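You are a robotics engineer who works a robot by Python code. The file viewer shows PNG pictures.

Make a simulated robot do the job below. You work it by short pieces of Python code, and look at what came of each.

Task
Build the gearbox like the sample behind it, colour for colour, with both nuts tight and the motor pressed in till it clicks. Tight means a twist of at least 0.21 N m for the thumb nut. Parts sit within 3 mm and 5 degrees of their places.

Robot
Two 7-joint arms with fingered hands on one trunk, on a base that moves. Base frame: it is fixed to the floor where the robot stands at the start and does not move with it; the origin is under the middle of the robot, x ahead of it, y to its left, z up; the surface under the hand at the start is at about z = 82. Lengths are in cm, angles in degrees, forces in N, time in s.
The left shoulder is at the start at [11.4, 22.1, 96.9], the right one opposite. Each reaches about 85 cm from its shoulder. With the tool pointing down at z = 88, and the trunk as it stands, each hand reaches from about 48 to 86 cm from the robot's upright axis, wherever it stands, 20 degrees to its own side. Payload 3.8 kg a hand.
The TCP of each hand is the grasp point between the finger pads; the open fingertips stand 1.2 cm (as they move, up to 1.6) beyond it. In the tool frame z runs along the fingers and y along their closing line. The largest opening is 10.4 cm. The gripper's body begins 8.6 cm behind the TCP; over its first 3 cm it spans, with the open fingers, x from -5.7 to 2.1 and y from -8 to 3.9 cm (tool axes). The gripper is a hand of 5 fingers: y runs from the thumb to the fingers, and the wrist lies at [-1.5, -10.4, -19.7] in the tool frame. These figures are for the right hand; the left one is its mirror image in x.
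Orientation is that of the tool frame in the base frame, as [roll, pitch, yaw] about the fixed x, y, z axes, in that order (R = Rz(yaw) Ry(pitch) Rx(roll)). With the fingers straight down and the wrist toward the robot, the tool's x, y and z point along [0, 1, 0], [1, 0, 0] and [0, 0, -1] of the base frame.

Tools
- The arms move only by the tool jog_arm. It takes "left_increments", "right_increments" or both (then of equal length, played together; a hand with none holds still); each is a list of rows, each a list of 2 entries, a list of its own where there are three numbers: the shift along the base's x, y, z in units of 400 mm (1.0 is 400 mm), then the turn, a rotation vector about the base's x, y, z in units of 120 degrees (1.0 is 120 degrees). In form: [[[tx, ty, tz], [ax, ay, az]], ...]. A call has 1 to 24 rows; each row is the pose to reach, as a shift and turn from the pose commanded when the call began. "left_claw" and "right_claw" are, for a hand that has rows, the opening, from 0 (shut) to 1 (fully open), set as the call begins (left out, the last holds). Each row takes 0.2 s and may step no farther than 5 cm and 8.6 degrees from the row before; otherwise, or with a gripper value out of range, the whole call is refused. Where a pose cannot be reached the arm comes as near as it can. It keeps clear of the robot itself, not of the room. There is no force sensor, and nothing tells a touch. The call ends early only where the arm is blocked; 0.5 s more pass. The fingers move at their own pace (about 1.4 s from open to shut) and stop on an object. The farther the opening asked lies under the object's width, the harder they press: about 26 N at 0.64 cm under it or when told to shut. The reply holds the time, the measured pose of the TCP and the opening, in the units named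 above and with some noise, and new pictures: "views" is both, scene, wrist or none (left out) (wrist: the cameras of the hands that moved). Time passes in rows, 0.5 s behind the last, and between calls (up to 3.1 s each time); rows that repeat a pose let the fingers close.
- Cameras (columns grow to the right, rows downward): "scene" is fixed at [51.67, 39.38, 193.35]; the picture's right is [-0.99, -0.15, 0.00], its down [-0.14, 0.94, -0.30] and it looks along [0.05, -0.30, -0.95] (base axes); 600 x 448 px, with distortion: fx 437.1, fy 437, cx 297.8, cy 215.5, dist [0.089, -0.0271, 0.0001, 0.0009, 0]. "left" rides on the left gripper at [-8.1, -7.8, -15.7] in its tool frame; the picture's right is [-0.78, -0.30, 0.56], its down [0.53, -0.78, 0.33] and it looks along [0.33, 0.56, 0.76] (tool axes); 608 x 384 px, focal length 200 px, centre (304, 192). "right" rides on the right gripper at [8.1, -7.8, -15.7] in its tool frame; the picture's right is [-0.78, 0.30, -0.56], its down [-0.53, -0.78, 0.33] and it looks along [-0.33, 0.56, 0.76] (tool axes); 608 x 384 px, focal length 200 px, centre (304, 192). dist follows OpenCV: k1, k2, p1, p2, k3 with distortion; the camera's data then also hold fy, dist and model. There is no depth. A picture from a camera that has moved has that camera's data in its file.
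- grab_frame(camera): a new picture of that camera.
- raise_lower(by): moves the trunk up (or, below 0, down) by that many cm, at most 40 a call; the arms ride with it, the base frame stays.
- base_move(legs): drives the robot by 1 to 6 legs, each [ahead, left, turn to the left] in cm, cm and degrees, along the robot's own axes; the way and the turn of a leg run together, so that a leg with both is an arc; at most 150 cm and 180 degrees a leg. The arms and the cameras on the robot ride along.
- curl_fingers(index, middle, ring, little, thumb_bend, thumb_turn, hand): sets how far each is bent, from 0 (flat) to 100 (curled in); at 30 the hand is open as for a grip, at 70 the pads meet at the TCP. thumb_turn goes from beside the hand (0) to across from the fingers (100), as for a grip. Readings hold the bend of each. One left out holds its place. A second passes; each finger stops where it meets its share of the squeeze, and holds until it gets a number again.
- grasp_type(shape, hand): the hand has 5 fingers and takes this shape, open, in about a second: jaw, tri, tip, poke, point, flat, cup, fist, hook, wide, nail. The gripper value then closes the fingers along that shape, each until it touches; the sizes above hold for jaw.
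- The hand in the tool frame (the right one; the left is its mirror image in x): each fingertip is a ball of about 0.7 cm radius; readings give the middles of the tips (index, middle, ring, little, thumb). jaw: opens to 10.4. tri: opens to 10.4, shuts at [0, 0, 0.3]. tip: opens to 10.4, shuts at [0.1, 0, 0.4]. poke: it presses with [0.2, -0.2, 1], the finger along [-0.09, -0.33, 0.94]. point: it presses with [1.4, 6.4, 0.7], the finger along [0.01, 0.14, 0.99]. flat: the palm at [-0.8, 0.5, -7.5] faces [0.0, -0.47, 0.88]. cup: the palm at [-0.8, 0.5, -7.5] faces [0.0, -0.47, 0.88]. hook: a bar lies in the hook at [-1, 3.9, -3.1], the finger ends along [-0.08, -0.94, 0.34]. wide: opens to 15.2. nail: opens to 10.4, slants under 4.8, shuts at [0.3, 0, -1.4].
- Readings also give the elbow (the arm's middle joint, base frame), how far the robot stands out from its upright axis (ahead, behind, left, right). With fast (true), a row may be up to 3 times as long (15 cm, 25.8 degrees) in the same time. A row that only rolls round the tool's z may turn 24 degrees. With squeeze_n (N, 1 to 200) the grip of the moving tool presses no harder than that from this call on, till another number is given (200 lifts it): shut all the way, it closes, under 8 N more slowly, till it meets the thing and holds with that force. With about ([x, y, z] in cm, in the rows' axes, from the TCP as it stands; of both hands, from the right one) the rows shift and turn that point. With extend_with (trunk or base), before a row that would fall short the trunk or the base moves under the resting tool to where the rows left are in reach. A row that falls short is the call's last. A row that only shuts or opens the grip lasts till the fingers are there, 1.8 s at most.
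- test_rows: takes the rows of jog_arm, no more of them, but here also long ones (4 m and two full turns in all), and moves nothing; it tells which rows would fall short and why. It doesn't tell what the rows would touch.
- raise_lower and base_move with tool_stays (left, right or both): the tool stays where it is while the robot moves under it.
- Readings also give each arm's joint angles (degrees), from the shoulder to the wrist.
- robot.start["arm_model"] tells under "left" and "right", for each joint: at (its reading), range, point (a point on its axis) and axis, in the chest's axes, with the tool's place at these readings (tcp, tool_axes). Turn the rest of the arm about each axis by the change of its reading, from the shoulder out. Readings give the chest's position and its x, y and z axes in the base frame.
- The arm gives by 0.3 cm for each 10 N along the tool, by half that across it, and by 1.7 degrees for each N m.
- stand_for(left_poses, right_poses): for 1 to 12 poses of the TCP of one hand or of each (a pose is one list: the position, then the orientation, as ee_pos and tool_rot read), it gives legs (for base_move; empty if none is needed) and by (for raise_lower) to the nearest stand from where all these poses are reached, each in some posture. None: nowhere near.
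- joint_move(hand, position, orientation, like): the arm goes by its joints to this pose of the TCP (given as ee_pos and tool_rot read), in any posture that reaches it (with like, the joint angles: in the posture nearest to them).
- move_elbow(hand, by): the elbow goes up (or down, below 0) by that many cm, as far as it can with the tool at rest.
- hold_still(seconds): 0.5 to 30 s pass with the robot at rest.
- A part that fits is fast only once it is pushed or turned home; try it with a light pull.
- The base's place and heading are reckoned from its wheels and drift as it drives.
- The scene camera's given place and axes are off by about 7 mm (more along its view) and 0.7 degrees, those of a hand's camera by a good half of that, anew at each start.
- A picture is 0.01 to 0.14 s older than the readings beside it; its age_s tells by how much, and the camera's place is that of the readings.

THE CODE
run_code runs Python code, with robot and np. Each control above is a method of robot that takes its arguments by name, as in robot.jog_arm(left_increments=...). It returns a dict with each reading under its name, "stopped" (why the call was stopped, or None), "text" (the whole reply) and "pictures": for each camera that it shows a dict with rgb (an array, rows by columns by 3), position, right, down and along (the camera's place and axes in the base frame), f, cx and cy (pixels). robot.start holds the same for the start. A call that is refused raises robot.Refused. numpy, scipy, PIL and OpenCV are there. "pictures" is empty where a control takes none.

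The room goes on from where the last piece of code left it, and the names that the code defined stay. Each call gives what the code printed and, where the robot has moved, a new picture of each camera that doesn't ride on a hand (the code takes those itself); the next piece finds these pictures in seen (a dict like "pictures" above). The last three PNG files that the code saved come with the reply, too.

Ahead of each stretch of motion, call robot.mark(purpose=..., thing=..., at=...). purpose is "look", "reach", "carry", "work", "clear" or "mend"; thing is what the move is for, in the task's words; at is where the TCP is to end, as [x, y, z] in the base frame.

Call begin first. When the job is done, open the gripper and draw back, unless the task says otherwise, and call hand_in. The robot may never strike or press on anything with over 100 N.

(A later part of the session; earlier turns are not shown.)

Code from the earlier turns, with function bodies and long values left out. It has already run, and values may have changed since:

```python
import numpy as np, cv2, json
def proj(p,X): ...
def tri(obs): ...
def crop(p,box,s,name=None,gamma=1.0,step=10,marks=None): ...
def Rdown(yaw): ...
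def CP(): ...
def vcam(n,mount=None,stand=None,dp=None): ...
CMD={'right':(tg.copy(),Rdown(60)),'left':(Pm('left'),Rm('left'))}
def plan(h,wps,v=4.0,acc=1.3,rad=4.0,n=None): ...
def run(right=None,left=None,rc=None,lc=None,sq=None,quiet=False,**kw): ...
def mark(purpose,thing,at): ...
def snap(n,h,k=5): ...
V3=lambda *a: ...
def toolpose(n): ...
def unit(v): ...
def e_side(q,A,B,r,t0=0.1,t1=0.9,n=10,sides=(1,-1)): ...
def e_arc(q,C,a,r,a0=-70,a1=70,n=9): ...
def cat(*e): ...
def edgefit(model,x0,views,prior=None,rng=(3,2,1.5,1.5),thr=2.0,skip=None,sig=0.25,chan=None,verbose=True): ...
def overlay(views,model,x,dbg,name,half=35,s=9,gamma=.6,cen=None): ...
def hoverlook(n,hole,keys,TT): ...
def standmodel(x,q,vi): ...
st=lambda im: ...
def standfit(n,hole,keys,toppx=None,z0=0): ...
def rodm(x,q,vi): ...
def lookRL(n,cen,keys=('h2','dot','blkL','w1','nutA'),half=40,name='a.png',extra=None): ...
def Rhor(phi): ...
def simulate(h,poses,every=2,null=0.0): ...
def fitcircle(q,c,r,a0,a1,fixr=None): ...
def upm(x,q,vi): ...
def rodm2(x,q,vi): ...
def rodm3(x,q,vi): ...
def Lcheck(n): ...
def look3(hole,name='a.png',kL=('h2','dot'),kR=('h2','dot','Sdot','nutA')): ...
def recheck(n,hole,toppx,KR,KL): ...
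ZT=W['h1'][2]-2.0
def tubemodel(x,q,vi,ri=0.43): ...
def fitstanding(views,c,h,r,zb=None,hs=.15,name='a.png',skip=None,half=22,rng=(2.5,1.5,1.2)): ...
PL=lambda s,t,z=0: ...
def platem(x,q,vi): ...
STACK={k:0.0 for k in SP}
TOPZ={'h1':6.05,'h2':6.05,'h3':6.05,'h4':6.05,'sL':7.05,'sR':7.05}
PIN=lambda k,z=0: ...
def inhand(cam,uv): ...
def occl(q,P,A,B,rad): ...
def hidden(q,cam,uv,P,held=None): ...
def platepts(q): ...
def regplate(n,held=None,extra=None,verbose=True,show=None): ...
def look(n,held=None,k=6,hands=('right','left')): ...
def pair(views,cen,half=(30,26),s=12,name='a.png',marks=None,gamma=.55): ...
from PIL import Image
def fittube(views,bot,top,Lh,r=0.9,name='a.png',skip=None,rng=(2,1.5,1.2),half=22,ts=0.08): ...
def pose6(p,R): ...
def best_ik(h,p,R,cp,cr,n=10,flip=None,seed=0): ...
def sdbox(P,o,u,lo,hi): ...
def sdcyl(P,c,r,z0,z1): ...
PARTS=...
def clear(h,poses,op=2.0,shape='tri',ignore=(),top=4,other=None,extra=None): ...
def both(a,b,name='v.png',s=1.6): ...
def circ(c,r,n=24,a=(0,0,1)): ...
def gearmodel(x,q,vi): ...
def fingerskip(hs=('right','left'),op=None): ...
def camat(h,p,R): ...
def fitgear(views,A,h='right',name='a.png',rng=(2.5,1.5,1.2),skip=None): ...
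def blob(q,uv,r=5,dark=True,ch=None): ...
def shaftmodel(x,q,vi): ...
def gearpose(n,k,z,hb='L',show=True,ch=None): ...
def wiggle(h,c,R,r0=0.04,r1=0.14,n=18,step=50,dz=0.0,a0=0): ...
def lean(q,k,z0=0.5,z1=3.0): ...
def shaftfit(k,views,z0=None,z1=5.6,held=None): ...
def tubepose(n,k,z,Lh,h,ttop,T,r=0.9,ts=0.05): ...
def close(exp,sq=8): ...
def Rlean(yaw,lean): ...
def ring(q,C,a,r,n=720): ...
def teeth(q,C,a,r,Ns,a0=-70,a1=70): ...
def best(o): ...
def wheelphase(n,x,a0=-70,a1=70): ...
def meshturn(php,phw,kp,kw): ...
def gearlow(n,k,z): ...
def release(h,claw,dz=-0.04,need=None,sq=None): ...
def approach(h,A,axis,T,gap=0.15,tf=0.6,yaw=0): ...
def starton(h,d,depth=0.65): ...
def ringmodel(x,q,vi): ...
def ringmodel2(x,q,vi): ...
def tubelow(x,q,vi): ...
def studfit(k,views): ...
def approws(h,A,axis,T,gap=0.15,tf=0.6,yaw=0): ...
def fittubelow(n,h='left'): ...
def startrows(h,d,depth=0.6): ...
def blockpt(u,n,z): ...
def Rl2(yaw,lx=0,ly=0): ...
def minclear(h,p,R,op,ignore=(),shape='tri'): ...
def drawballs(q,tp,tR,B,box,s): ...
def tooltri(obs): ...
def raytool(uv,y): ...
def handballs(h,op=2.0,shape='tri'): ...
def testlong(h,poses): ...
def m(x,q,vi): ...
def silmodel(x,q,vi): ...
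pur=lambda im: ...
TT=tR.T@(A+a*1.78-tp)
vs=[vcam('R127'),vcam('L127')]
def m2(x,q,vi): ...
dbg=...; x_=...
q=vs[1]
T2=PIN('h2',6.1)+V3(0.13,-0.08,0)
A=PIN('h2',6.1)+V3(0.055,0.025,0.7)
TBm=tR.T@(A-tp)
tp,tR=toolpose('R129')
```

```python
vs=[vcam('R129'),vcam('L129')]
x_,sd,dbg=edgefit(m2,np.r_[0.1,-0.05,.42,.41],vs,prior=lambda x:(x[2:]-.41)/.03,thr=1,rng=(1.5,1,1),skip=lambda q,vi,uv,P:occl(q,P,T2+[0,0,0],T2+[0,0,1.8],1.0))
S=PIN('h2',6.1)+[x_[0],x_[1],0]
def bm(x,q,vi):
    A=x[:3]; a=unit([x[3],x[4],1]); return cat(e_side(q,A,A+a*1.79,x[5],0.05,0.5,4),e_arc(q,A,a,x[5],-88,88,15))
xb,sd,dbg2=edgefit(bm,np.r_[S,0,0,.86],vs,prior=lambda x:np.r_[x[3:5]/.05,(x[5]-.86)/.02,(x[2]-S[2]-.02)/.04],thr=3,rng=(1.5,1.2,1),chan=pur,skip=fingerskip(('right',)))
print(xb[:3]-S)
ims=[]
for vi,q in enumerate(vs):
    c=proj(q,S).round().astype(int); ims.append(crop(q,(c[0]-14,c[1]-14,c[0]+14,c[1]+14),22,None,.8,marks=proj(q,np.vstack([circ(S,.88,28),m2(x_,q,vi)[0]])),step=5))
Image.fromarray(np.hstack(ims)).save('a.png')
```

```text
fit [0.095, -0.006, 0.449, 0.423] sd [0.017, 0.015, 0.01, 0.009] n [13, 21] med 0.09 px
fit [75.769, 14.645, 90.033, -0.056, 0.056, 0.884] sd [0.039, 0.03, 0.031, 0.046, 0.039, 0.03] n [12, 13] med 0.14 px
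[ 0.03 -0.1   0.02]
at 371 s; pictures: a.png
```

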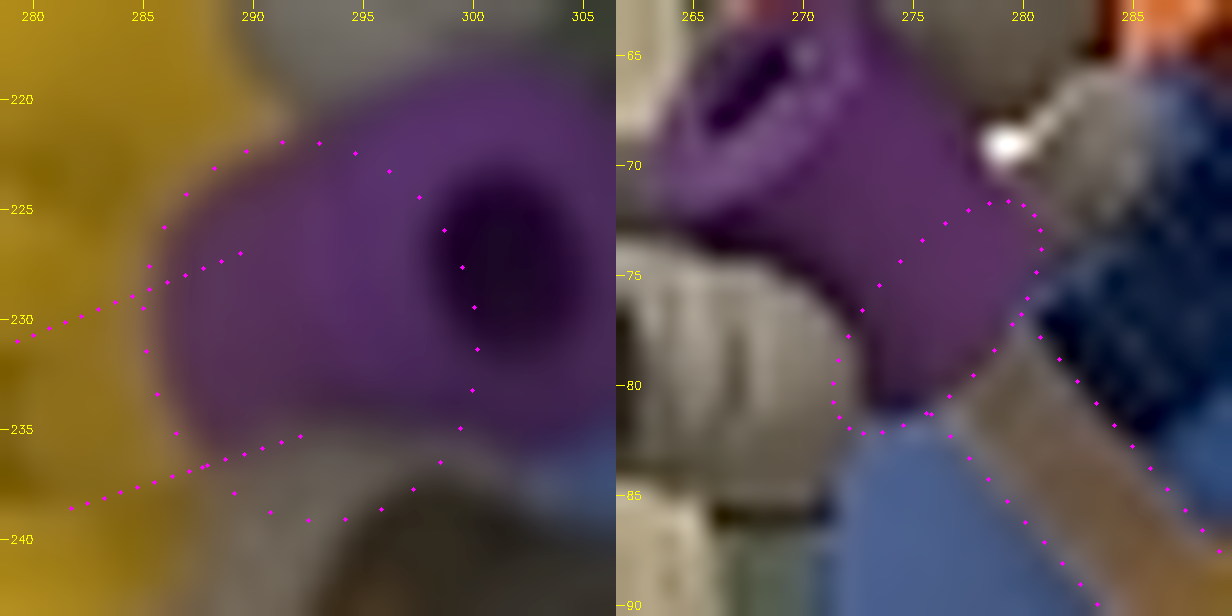

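```python
p,R=CMD['right']; d=V3(0.09,0.19,0)
mark('work','purple spacer',p+d)
run(right=[(p+d*t,R) for t in (0.3,0.55,0.8,1.0)])
x=tubepose('130','h2',5.8,1.78,'right',TT+[0.04,0,-.13],T2,ts=0.1)
vs=[vcam('R130'),vcam('L130')]
x_,sd,dbg=edgefit(m2,np.r_[0.15,0.1,.42,.41],vs,prior=lambda x:(x[2:]-.41)/.03,thr=1,rng=(1.5,1,1),skip=lambda q,vi,uv,P:occl(q,P,T2+[0,0,0],T2+[0,0,1.8],1.0))
```

```text
right n 4 at [75.97 14.79 91.4 ] err [0.02 0.03 0.2 ] [ 0.14 -0.03  0.1 ] open 0.95 q [128.  10. -95.  54.  93. -66.  24.] elb [ 47. -16. 106.]
R130 dp [ 0.05 -0.04 -0.04  0.01  0.   -0.  ] n 82
L130 dp [-0.   -0.01  0.06 -0.01  0.02  0.16] n 73
fit [75.883, 14.845, 90.027, -0.061, 0.038, 1.78, 0.892] sd [0.028, 0.022, 0.02, 0.017, 0.015, 0.023, 0.009] n [30, 31] med 0.27 px
top [0.07 0.18 1.75] [[0.1, -0.1], [0.1, -0.0]] fit top [0.   0.24 1.79] bottom [0.11 0.17 0.02] | tool top [ 0.1  -0.02 -0.27] tool-CMD [-0.05  0.02  0.29]
fit [0.165, 0.059, 0.457, 0.411] sd [0.02, 0.018, 0.012, 0.01] n [12, 21] med 0.13 px
at 372 s; pictures: scene, a.png
```

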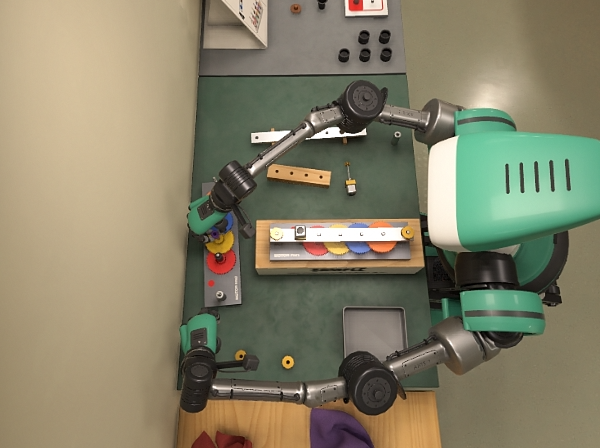

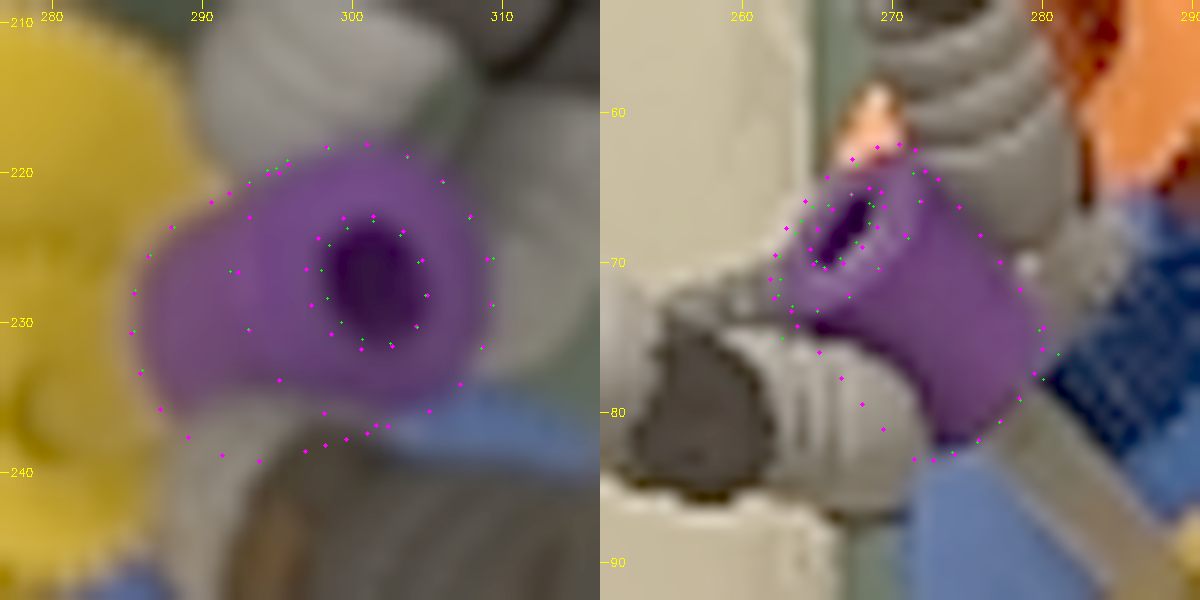

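```python
p,R=CMD['right']
mark('mend','purple spacer',p+[0,0,2])
run(right=[(p+[-0.08,-0.04,0.02],R),(p+[-0.13,-0.06,0.1],R),(p+[-0.13,-0.06,0.8],R),(p+[-0.13,-0.06,1.8],R),(p+[-0.13,-0.06,2.6],R),(p+[-0.13,-0.06,2.4],R),(p+[-0.13,-0.06,2.2],R)])
qR,qL=look('131',held=(PIN('h2',8),PIN('h2',9.8),1.2),k=10); vs=[qR,qL]
def topmodel(x,q,vi):
    T=PIN('h2',x[2])+[x[0],x[1],0]; Bs=PIN('h2',-1); a=unit(T-Bs)
    return cat(e_side(q,Bs,T,x[3+vi],4.3/7.1,6.9/7.1,12),e_arc(q,T-a*0.04,a,x[3+vi]-.02,110,250,8))
xs,sd,dbg=edgefit(topmodel,np.r_[0.05,0,6.1,.41,.41],vs,prior=lambda x:np.r_[(x[2]-6.1)/.03,(x[3:]-.41)/.03],thr=1,rng=(1.5,1,1))
overlay(vs,topmodel,xs,dbg,'b.png',half=16,s=19,gamma=.9,cen=PIN('h2',5.3))
S=PIN('h2',6.1)+[xs[0],xs[1],0]
tp,tR=toolpose('R131'); X=tp+tR@(TT+[0.04,0,-.12])
X,e=tri([(qR,blob(qR,proj(qR,X),6)),(qL,blob(qL,proj(qL,X),3))]); print('top',X-S,e)
x=fittube(vs,X-[0,0,1.79],X,1.79,r=0.89,skip=fingerskip(('right',)),half=18,ts=0.1,rng=(1.5,1.2,1.0)); print('bottom',x[:3]-S,'tool-CMD',tp-CMD['right'][0])
```

```text
right n 7 at [75.7  14.63 93.54] err [-0.12 -0.07  0.14] [0.09 0.05 0.11] open 1.02 q [132.   9. -97.  52.  97. -67.  23.] elb [ 47. -16. 107.]
R131 dp [ 0.02 -0.01  0.02 -0.05  0.01  0.09] n 86
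L131 dp [-0.02 -0.1   0.13  0.01 -0.04  0.21] n 84
fit [0.086, 0.051, 6.079, 0.406, 0.408] sd [0.016, 0.015, 0.028, 0.01, 0.009] n [23, 32] med 0.17 px
top [-0.06  0.01  3.74] [array([-0.1,  0.2]), array([-0.1,  0. ])]
fit [75.595, 14.802, 91.999, 0.016, 0.065, 1.821, 0.91] sd [0.026, 0.018, 0.015, 0.015, 0.011, 0.018, 0.009] n [35, 36] med 0.19 px
bottom [-0.13 -0.01  1.99] tool-CMD [-0.12  0.05  0.13]
at 374 s; pictures: scene, b.png, a.png
```

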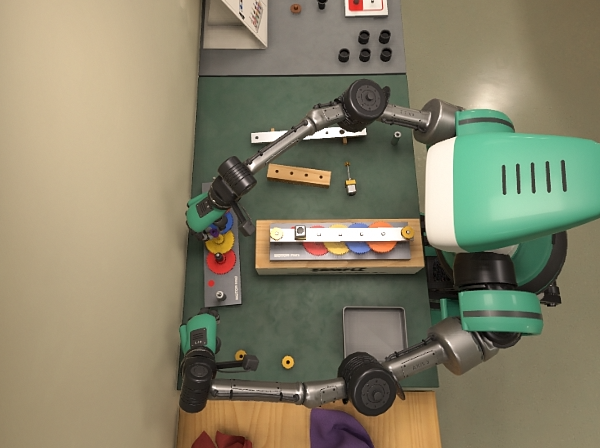

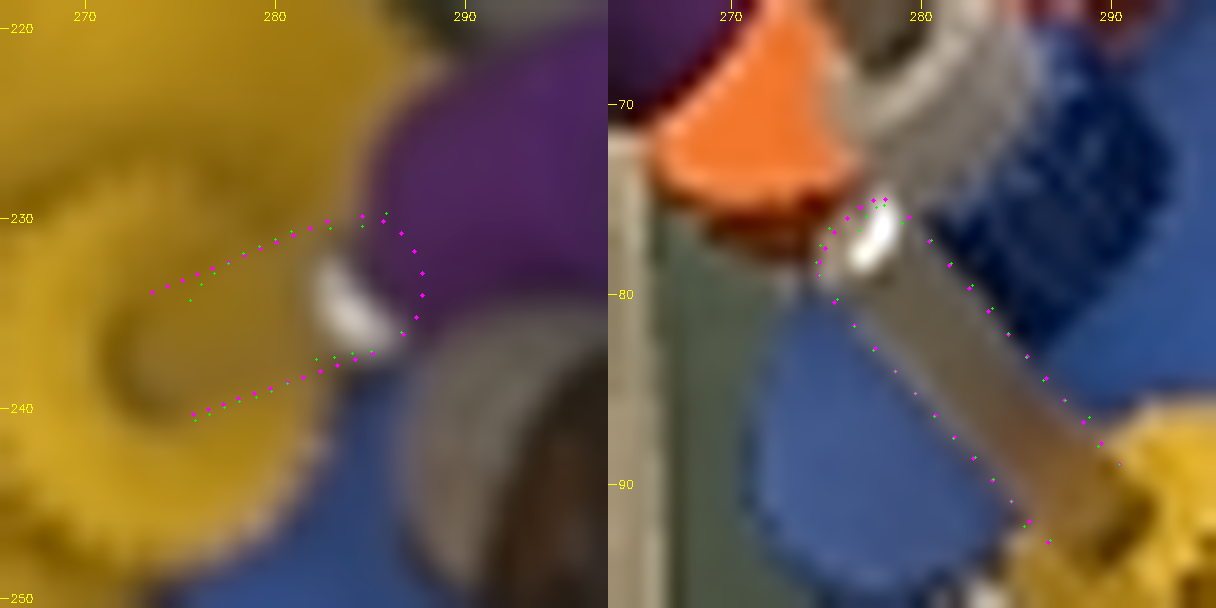

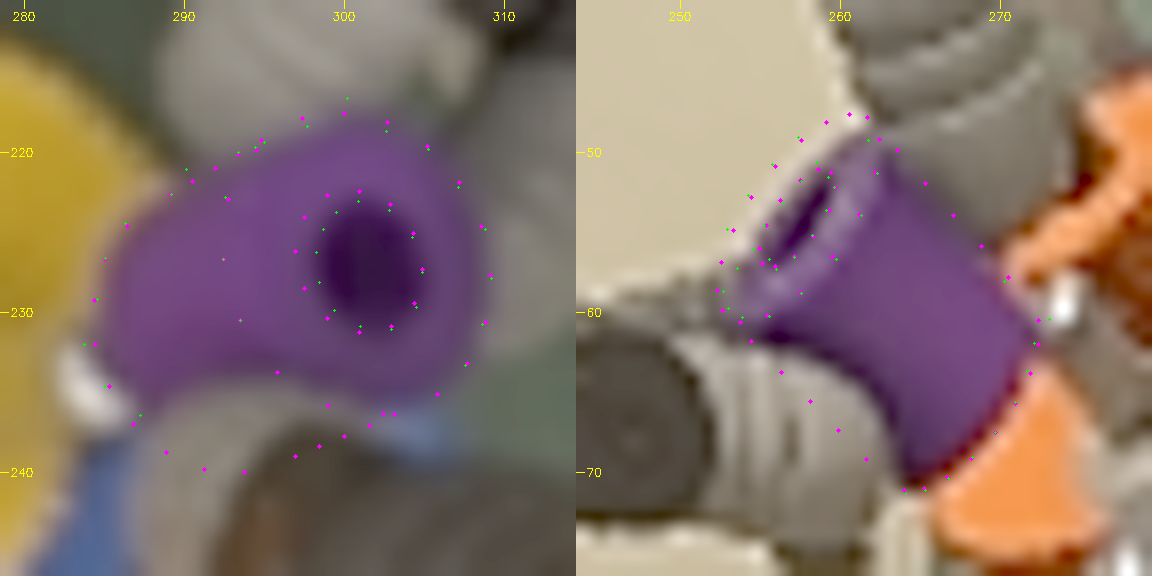

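```python
import inspect
print(S, PIN('h2',6.1), TT)
x=tubepose('132','h2',8.1,1.78,'right',TT,S)
print(x)
```

```text
[75.73 14.81 90.01] [75.64 14.76 90.01] [ 0.13 -0.06 -0.29]
R132 dp [ 0.02 -0.    0.02 -0.05  0.    0.1 ] n 86
L132 dp [-0.02 -0.1   0.13  0.01 -0.05  0.21] n 84
fit [75.6, 14.797, 91.999, 0.012, 0.065, 1.82, 0.913] sd [0.024, 0.017, 0.016, 0.014, 0.011, 0.018, 0.008] n [35, 36] med 0.19 px
top [-0.05  0.    3.73] [[-0.1, 0.1], [-0.1, 0.0]] fit top [-0.11  0.11  3.81] bottom [-0.13 -0.01  1.99] | tool top [ 0.07  0.01 -0.21] tool-CMD [-0.12  0.05  0.13]
[75.6  14.8  92.    0.01  0.06  1.82  0.91]
at 374 s; pictures: a.png
```

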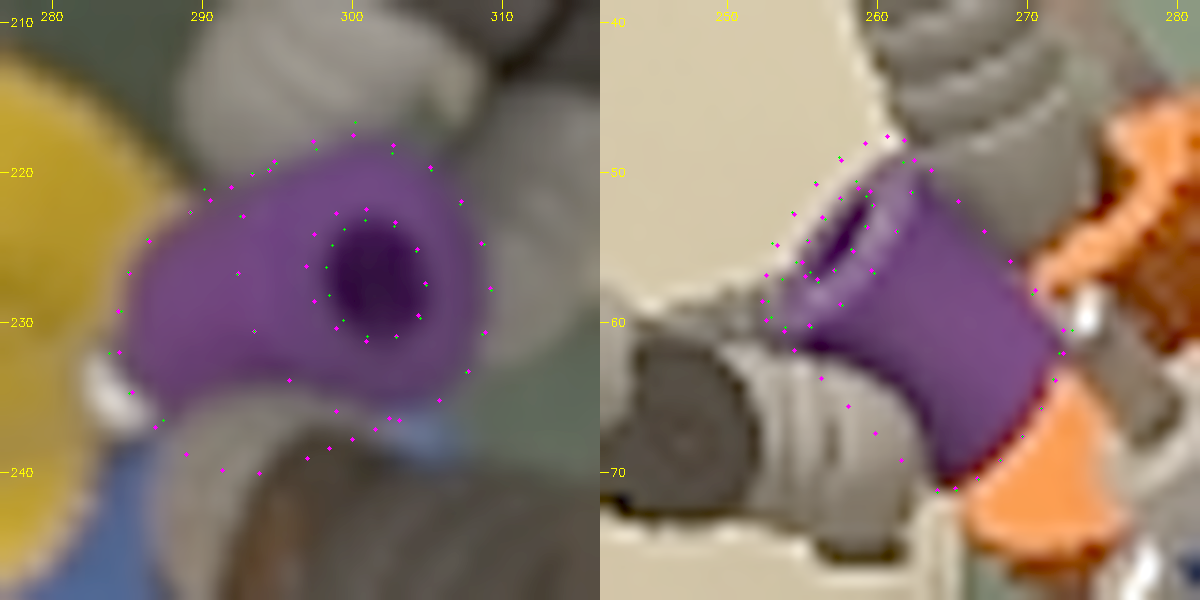

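```python
qR,qL=vcam('R132'),vcam('L132')
both(qR,qL,'v.png',1.8)
pair([qR,qL],S+[0,0,1.5],half=(34,34),s=9,name='b.png',marks=np.array([S,PIN('h2',6.1)]))
print(qR['position'],qL['position'])
```

```text
[ 65.72  17.62 110.19] [ 61.17  40.8  104.31]
at 374 s; pictures: v.png, b.png
```

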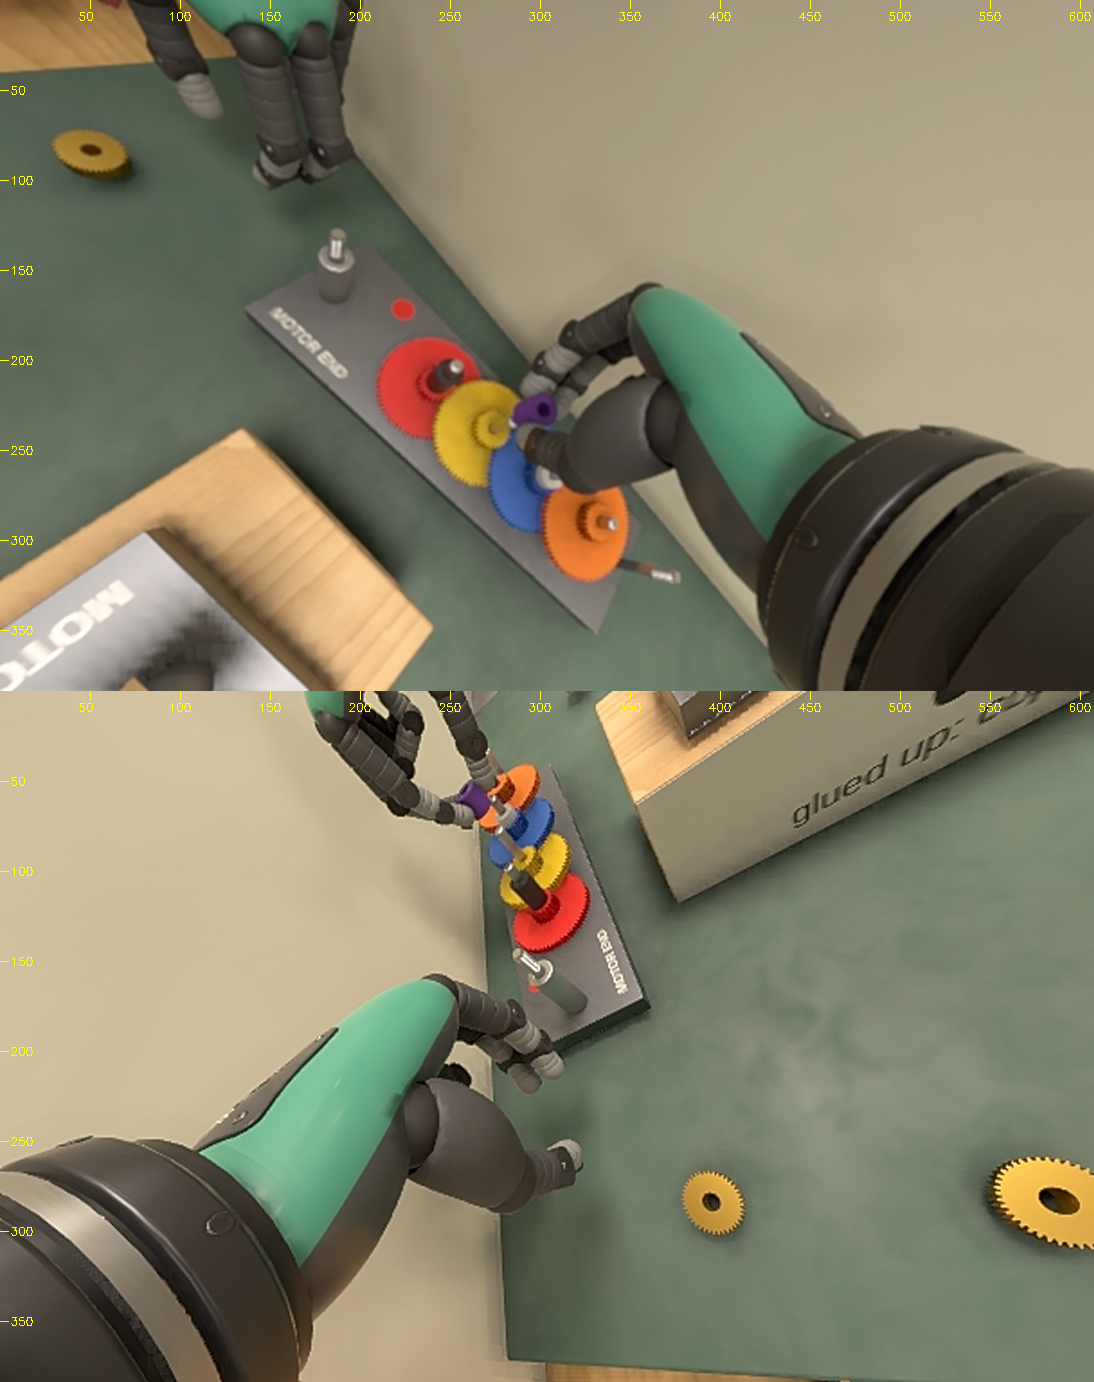

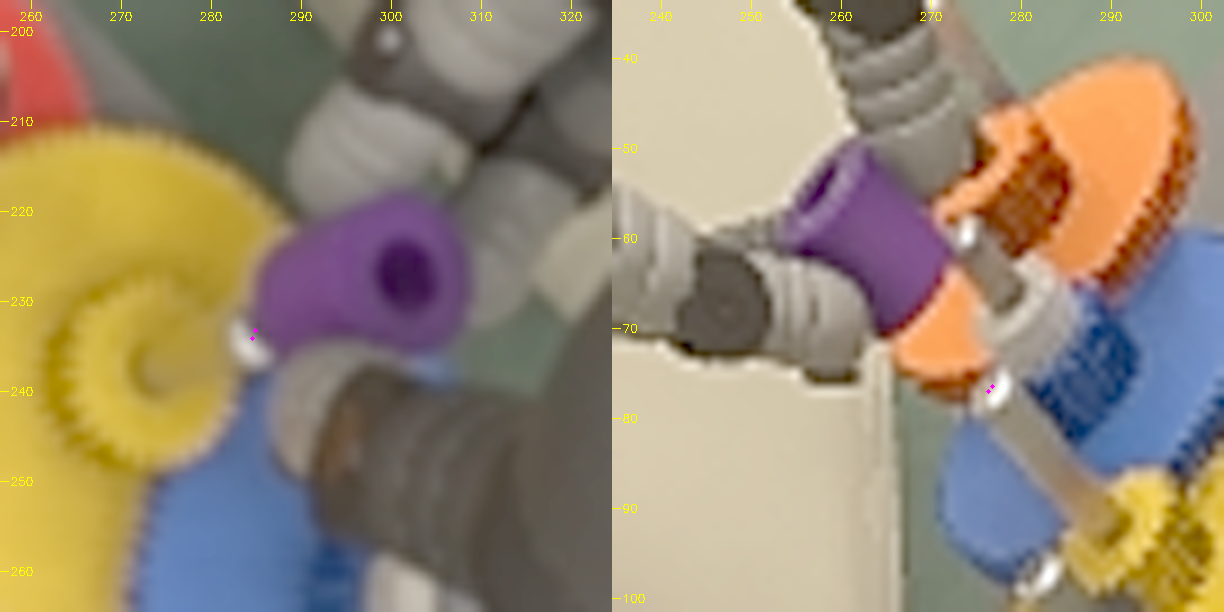

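```python
A=S+[-0.11,-0.01,1.97]
mark('carry','purple spacer',V3(75.8,14.75,88.3))
approach('right',A,[0.02,0.04,1],S,gap=0.22,tf=0)
x=tubepose('133','h2',6.3,1.78,'right',TT,S)
qR,qL=vcam('R133'),vcam('L133')
pair([qR,qL],S+[0,0,0.3],half=(26,26),s=12,name='b.png',marks=np.array([S]))
```

```text
move [ 0.11  0.01 -1.75]
right n 6 at [75.82 14.79 91.59] err [-0.11  0.08 -0.06] [-0.05  0.09  0.11] open 1.02 q [130.  10. -97.  54.  96. -66.  24.] elb [ 47. -16. 106.]
R133 dp [ 0.05 -0.06 -0.   -0.02  0.06  0.12] n 83
L133 dp [-0.01 -0.11  0.02  0.03 -0.03  0.08] n 73
fit [75.751, 14.91, 90.211, -0.019, 0.042, 1.8, 0.904] sd [0.018, 0.016, 0.021, 0.012, 0.011, 0.024, 0.007] n [34, 35] med 0.18 px
top [0.03 0.09 1.94] [[-0.2, 0.2], [-0.2, 0.0]] fit top [-0.01  0.18  2.  ] bottom [0.02 0.1  0.2 ] | tool top [ 0.09 -0.02 -0.24] tool-CMD [-0.11  0.12  0.06]
at 375 s; pictures: scene, a.png, b.png
```

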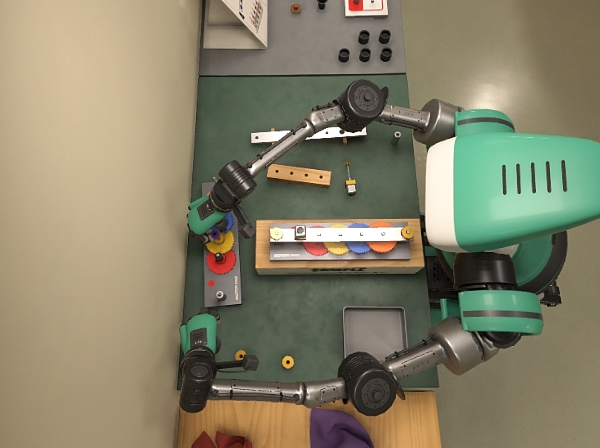

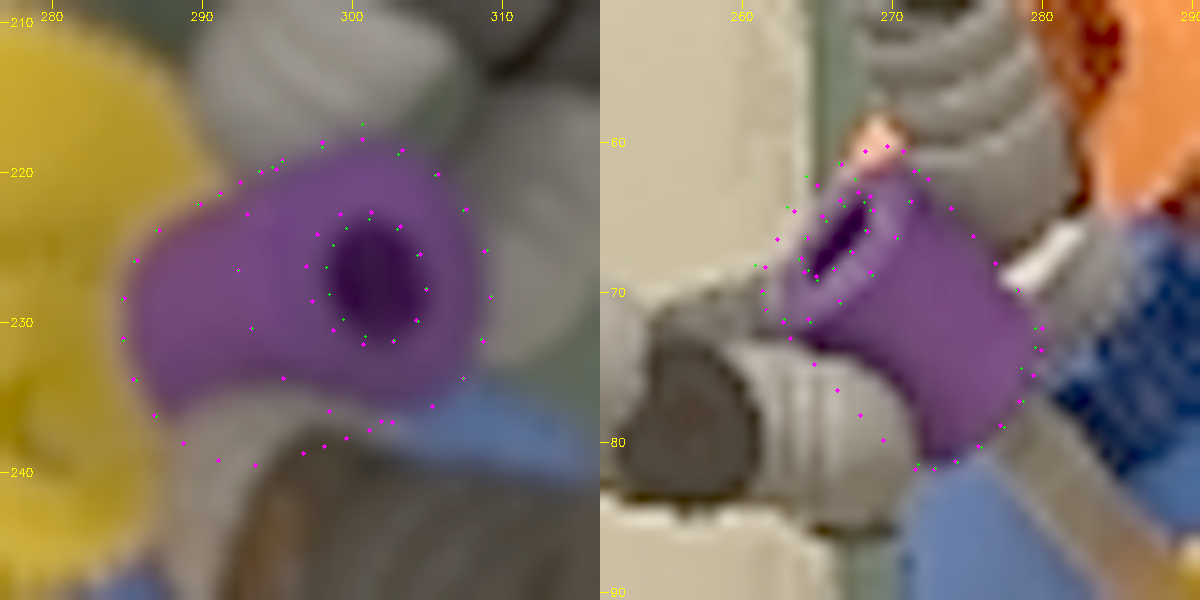

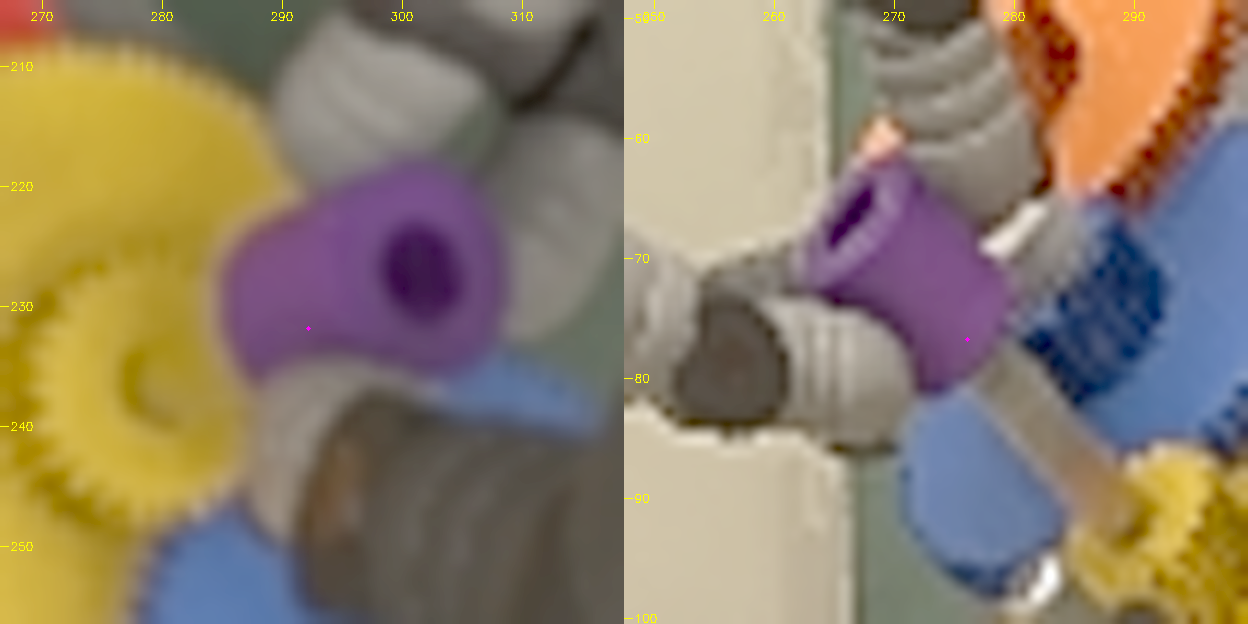

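```python
starton('right',[-0.03,-0.07],depth=0.7)
x=tubepose('134','h2',5.6,1.78,'right',TT,S)
qR,qL=vcam('R134'),vcam('L134')
pair([qR,qL],S+[0,0,0.0],half=(26,26),s=12,name='b.png',marks=np.array([S]))
```

```text
right n 4 at [75.9  14.68 90.91] err [ 0.    0.04 -0.04] [-0.13  0.04  0.21] open 1.02 q [130.  10. -97.  55.  96. -65.  24.] elb [ 47. -16. 106.]
R134 dp [ 0.01 -0.04 -0.11 -0.08  0.03  0.08] n 81
L134 dp [-0.02 -0.13  0.02 -0.04  0.    0.11] n 72
fit [75.835, 14.804, 89.532, -0.007, 0.03, 1.804, 0.902] sd [0.021, 0.017, 0.02, 0.014, 0.012, 0.022, 0.008] n [34, 34] med 0.17 px
top [ 0.14 -0.02  1.27] [[-0.1, 0.1], [-0.1, 0.0]] fit top [0.09 0.05 1.33] bottom [ 0.11 -0.   -0.48] | tool top [ 0.06  0.01 -0.19] tool-CMD [-0.01  0.09  0.13]
at 376 s; pictures: scene, a.png, b.png
```

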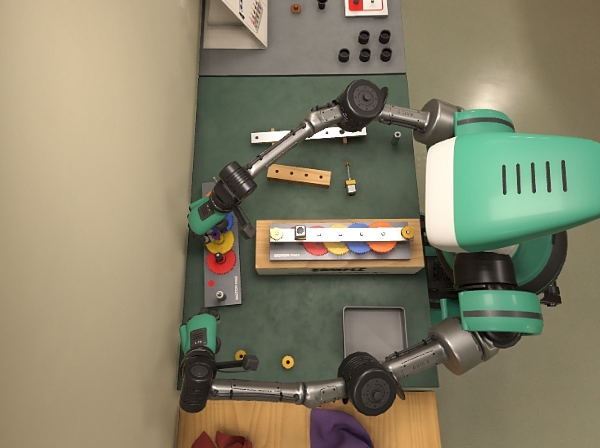

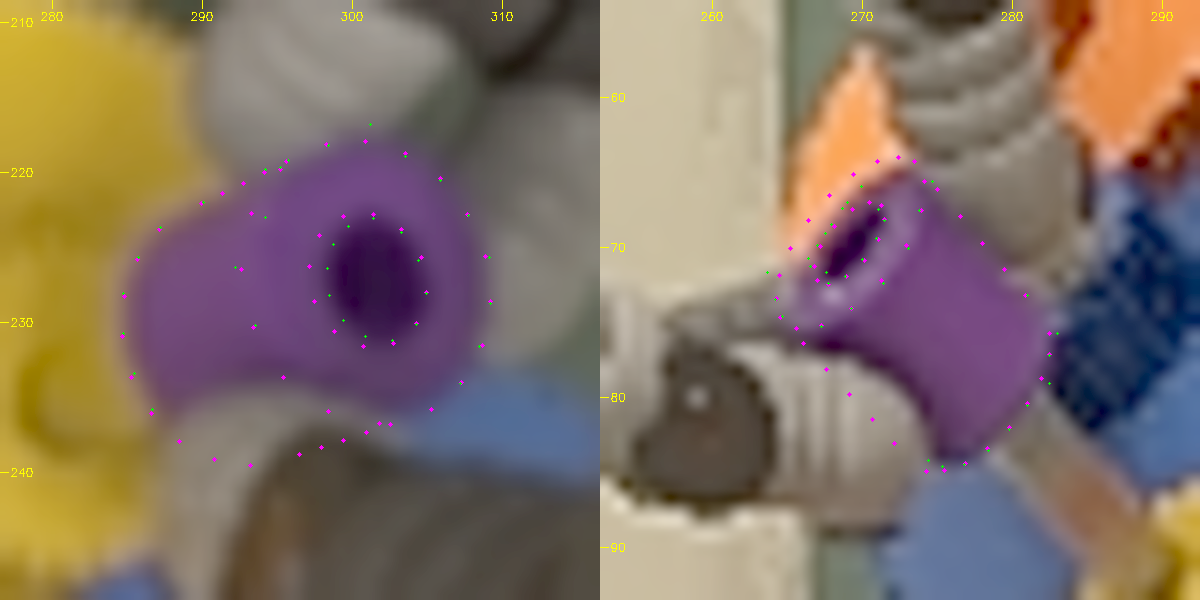

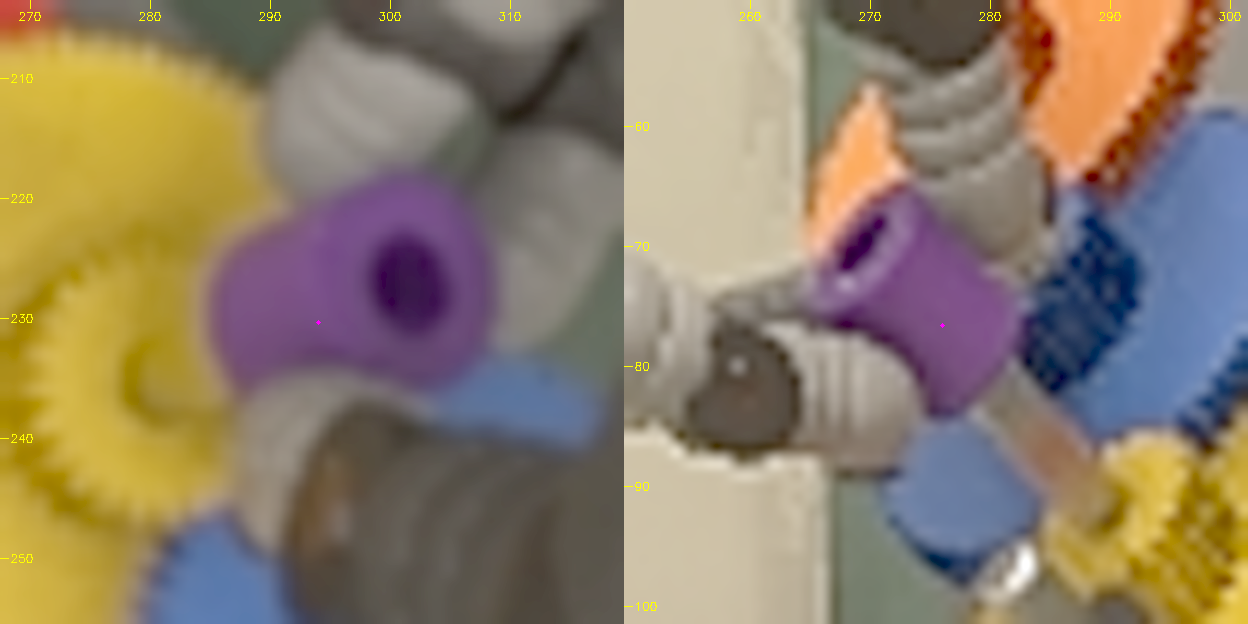

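```python
p,R=CMD['right']
rows=[(p+V3(-0.15*min(1,f*2),-0.04*min(1,f*2),-2.72*f),R) for f in (0.12,0.35,0.6,0.82,0.95,1)]
run(right=rows)
x=tubepose('135','h2',2.9,1.78,'right',TT,PIN('h2',2.82))
```

```text
right n 6 at [75.75 14.63 88.22] err [ 0.    0.03 -0.01] [ 0.06 -0.08  0.1 ] open 1.03 q [128.  12. -98.  58.  93. -62.  27.] elb [ 47. -17. 105.]
R135 dp [ 0.1   0.04 -0.03 -0.11  0.04  0.04] n 76
L135 dp [-0.02 -0.1   0.01  0.02 -0.    0.07] n 63
fit [75.755, 14.53, 86.634, 0.012, -0.046, 1.801, 0.854] sd [0.032, 0.057, 0.027, 0.02, 0.03, 0.028, 0.017] n [18, 34] med 0.28 px
top [ 0.09 -0.33  1.7 ] [[0.8, -0.8], [0.7, -0.1]] fit top [ 0.13 -0.31  1.7 ] bottom [ 0.11 -0.23 -0.09] | tool top [-0.24 -0.16 -0.04] tool-CMD [-0.    0.11  0.16]
at 378 s; pictures: scene, a.png
```

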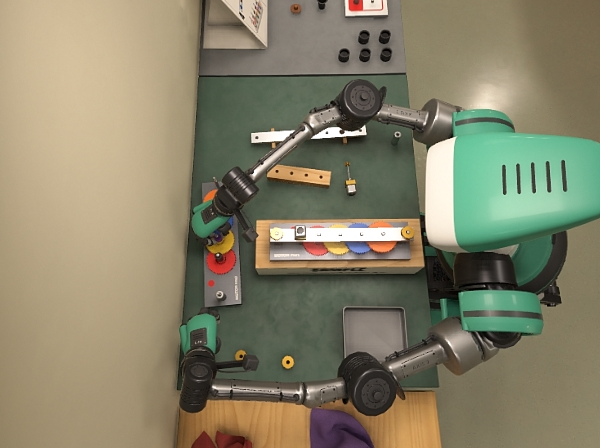

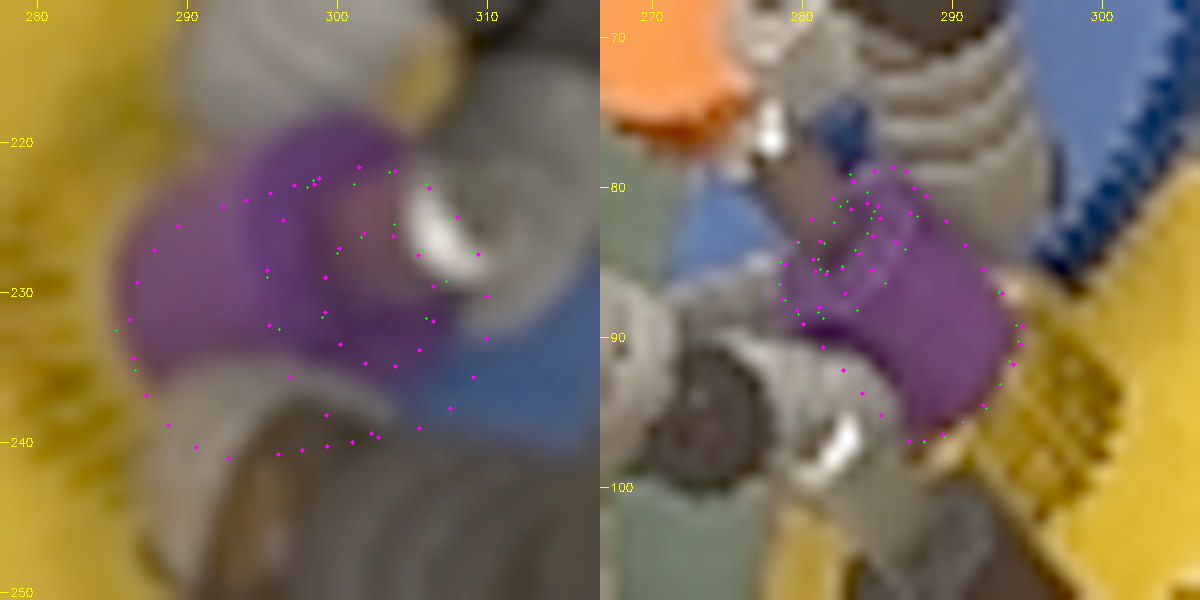

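```python
print(PARTS, TOPZ)
cp,cr=CP()
for yaw in (110,125,135,150,165,180):
    for lx in (0,):
        o=best_ik('right',V3(33.9,-21.5,85.6),Rdown(yaw),cp,cr,n=10,flip=-1)
        print(yaw, None if o is None else (round(o[0]),np.round(o[1]),np.round(o[2][3])), minclear('right',V3(33.9,-21.5,85.6),Rdown(yaw),3.5,ignore=('tubeR','table')))
for yaw in (10,20,30,45,60,75):
    o=best_ik('right',PIN('sR',0)+[0,0,3.7],Rdown(yaw),cp,cr,n=10,flip=-1)
    o2=best_ik('right',PIN('sR',0)+[0,0,11.5],Rdown(yaw),cp,cr,n=10,flip=-1)
    print('place',yaw, None if o is None else (round(o[0]),np.round(o[1])), None if o2 is None else (round(o2[0]),np.round(o2[1])), minclear('right',PIN('sR',0)+[0,0,3.7],Rdown(yaw),3.5,ignore=('sR','table')))
s=seen['scene']
crop(s,(230,100,440,220),5,'s.png',0.8,step=20)
```

```text
{'yel': (3.7, 2), 'blu': (3.7, 2), 'ora': (3.7, 2), 'red': (3.7, 2), 'tubeR': (0.75, 4.65), 'tubeL': (0.75, 4.65), 'w1': (0.9, 0.85), 'w2': (0.9, 0.85), 'blkL': (0.9, 2.7), 'purL': (0.9, 1.8), 'purR': (0.9, 1.8), 'nutA': (1.6, 1.5), 'nutB': (1.6, 1.5)} {'h1': 6.05, 'h2': 6.05, 'h3': 6.05, 'h4': 6.05, 'sL': 7.05, 'sR': 7.05}
110 (1, array([124., 119., -81., 143., 139., -95., -69.]), array([ 11., -46.,  95.])) (np.float64(10.512831620638456), 'head')
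125 (3, array([120., 112., -79., 141., 141., -99., -79.]), array([ 15., -47.,  97.])) (np.float64(10.108512052432681), 'head')
135 (4, array([ 117.,  108.,  -77.,  140.,  141., -102.,  -85.]), array([ 17., -47.,  97.])) (np.float64(9.851923588778345), 'head')
150 (5, array([ 114.,  102.,  -74.,  139.,  141., -107.,  -93.]), array([ 20., -47.,  98.])) (np.float64(9.505352241972279), 'head')
165 (3, array([ 100.,   96.,  -61.,  139.,  141., -112., -102.]), array([ 23., -47.,  99.])) (np.float64(9.223484012601885), 'head')
180 (4, array([  38.,  106.,   -2.,  140.,  142., -108., -121.]), array([ 23., -45., 106.])) (np.float64(8.247542255746351), 'head')
place 10 (43, array([127.,  30., -98.,  73.,  78., -67.,  45.])) (37, array([133.,  27., -94.,  66.,  83., -73.,  38.])) (np.float64(2.655286877860894), 'wall')
place 20 (44, array([126.,  32., -95.,  72.,  82., -63.,  32.])) (39, array([131.,  28., -92.,  65.,  87., -71.,  26.])) (np.float64(2.5682944914102905), 'wall')
place 30 (46, array([124.,  33., -93.,  70.,  88., -62.,  17.])) (40, array([130.,  29., -89.,  62.,  92., -70.,  13.])) (np.float64(2.6140219200671084), 'wall')
place 45 (49, array([121.,  32., -88.,  64.,  97., -63.,  -5.])) (43, array([127.,  27., -85.,  55., 100., -71.,  -8.])) (np.float64(1.9461599425549536), 'wall')
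place 60 (46, array([118.,  28., -82.,  54., 105., -69., -27.])) (38, array([125.,  23., -80.,  44., 106., -77., -29.])) (np.float64(1.4494607598494043), 'h4')
place 75 (37, array([117.,  21., -78.,  39., 110., -78., -49.])) (16, array([123.,  -7.,  54.,  18., -21., -98., -65.])) (np.float64(0.4319873624006483), 'h4')
at 378 s; pictures: s.png
```

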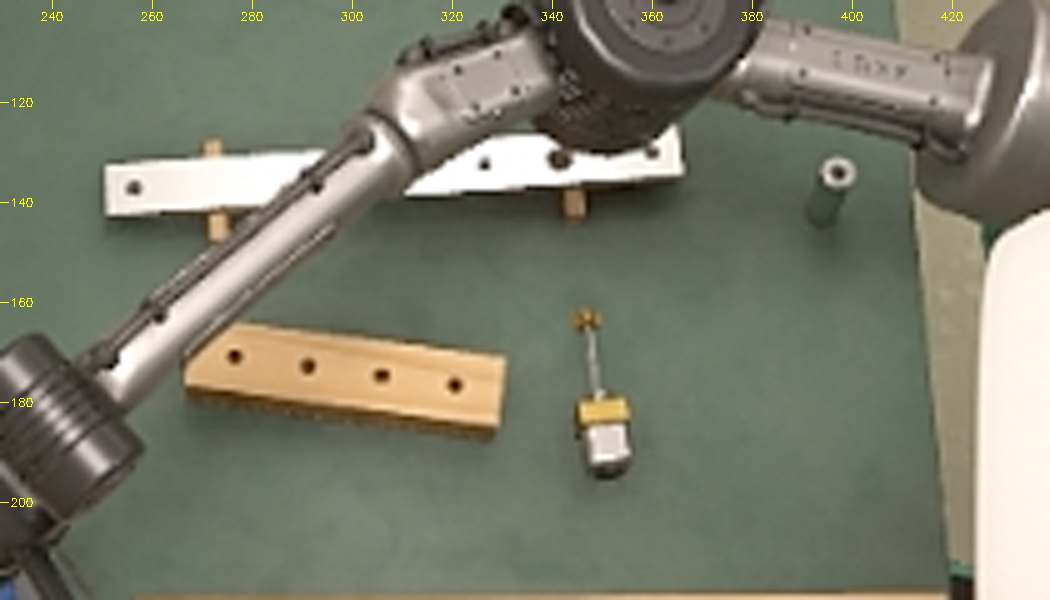

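```python
p,R=CMD['right']
TUBE=V3(33.9,-21.5,0)
R145=Rdown(145)
wps=[(p+[0,0,6.5],R),(V3(66,-4,97.5),Rdown(70)),(V3(46,-19,95.5),Rdown(125)),(TUBE+[0,0,92.5],R145),(TUBE+[0,0,89.8],R145)]
pl=plan('right',wps,v=4.2,rad=5)
print(len(pl))
clear('right',pl[2:],3.2,top=6)
simulate('right',pl,every=3)
testlong('right',pl+[(TUBE+[0,0,85.6],R145)])
```

```text
22
  clear right h2 2.4 @0 [0.8, 2.3, 0.4]; tubeR 2.6 @19 [0.0, -2.3, 0.3]; wall 3.5 @0 [-4.7, 2.6, -8.9]; h1 4.1 @0 [0.8, 2.3, 0.4]; h3 4.2 @0 [-0.9, 2.3, 0.4]; block 5.9 @2 [0.0, -2.3, 0.3]
0 [75.75 14.6  88.84] q [128.  12. -98.  58.  94. -63.  26.] err 0.0 m 35 elb [ 47. -17. 105.] wr [ 69.   8. 109.] cam [ 66.  17. 105.]
3 [74.37 11.97 94.99] q [132.  16. -93.  60.  98. -68.  18.] err 0.0 m 38 elb [ 46. -19. 107.] wr [ 68.   4. 115.] cam [ 64.  14. 111.]
6 [69.17  2.05 96.6 ] q [131.  39. -87.  81. 107. -72.  -5.] err 0.0 m 39 elb [ 44. -30. 106.] wr [ 65.  -8. 116.] cam [ 59.  -0. 112.]
9 [62.92 -6.31 97.19] q [129.  55. -80.  91. 120. -81. -29.] err 0.0 m 34 elb [ 40. -37. 103.] wr [ 62. -17. 117.] cam [ 53. -12. 113.]
12 [ 55.14 -12.14  96.41] q [126.  67. -76. 101. 131. -91. -47.] err 0.0 m 24 elb [ 36. -41. 101.] wr [ 58. -22. 116.] cam [ 49. -21. 112.]
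15 [ 47.23 -17.86  95.56] q [ 125.   78.  -73.  110.  141. -104.  -64.] err 0.0 m 11 elb [ 31. -44. 100.] wr [ 54. -26. 115.] cam [ 44. -29. 111.]
18 [ 36.62 -20.94  93.18] q [ 125.   93.  -72.  129.  150. -111.  -77.] err 0.0 m 4 elb [ 24. -46.  98.] wr [ 46. -26. 113.] cam [ 37. -32. 109.]
21 [ 33.9 -21.5  89.8] q [ 123.  100.  -74.  136.  148. -110.  -84.] err 0.0 m 5 elb [ 21. -47.  98.] wr [ 43. -26. 110.] cam [ 36. -33. 105.]
every row is in reach
at 378 s; pictures: scene
```

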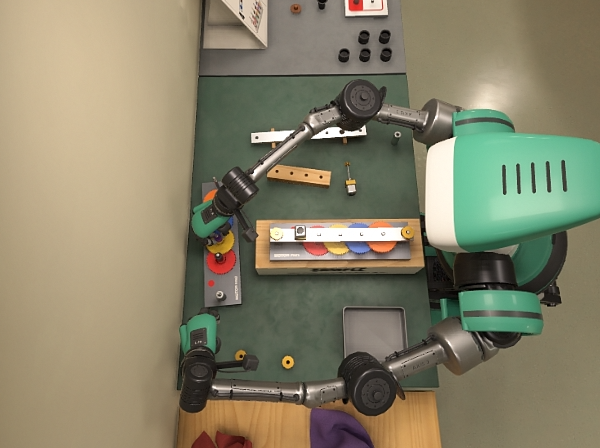

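```python
mark('clear','purple spacer',p+[0,0,6.5])
release('right',0.31)
STACK['h2']=4.62
mark('reach','standoff tube',TUBE+[0,0,85.6])
pl=plan('right',wps,v=4.2,rad=5)
run(right=pl,rc=0.36)
snap('R136','right',6); q=vcam('R136')
crop(q,(0,0,608,384),2,'v.png',0.8,step=50,marks=proj(q,np.array([TUBE+[0,0,ZT],TUBE+[0,0,ZT+4.72]])))
snap('L136','left',5); qL=regplate('L136'); pair([qL],PIN('h2',3),half=(60,50),s=8,name='b.png')
```

```text
right n 1 at [75.76 14.75 88.2 ] err [0.01 0.15 0.01] [-0.1   0.17  0.12] open 3.22 q [128.  12. -98.  58.  93. -62.  27.] elb [ 47. -17. 105.]
right n 22 at [ 33.95 -21.52  89.69] err [ 0.05 -0.02 -0.11] [ 0.11 -0.2   0.1 ] open 3.71 q [ 119.  100.  -70.  136.  149. -110.  -84.] elb [ 21. -47.  98.]
L136 dp [-0.03 -0.16  0.02 -0.09  0.03  0.14] n 84
at 384 s; pictures: scene, v.png, b.png
```

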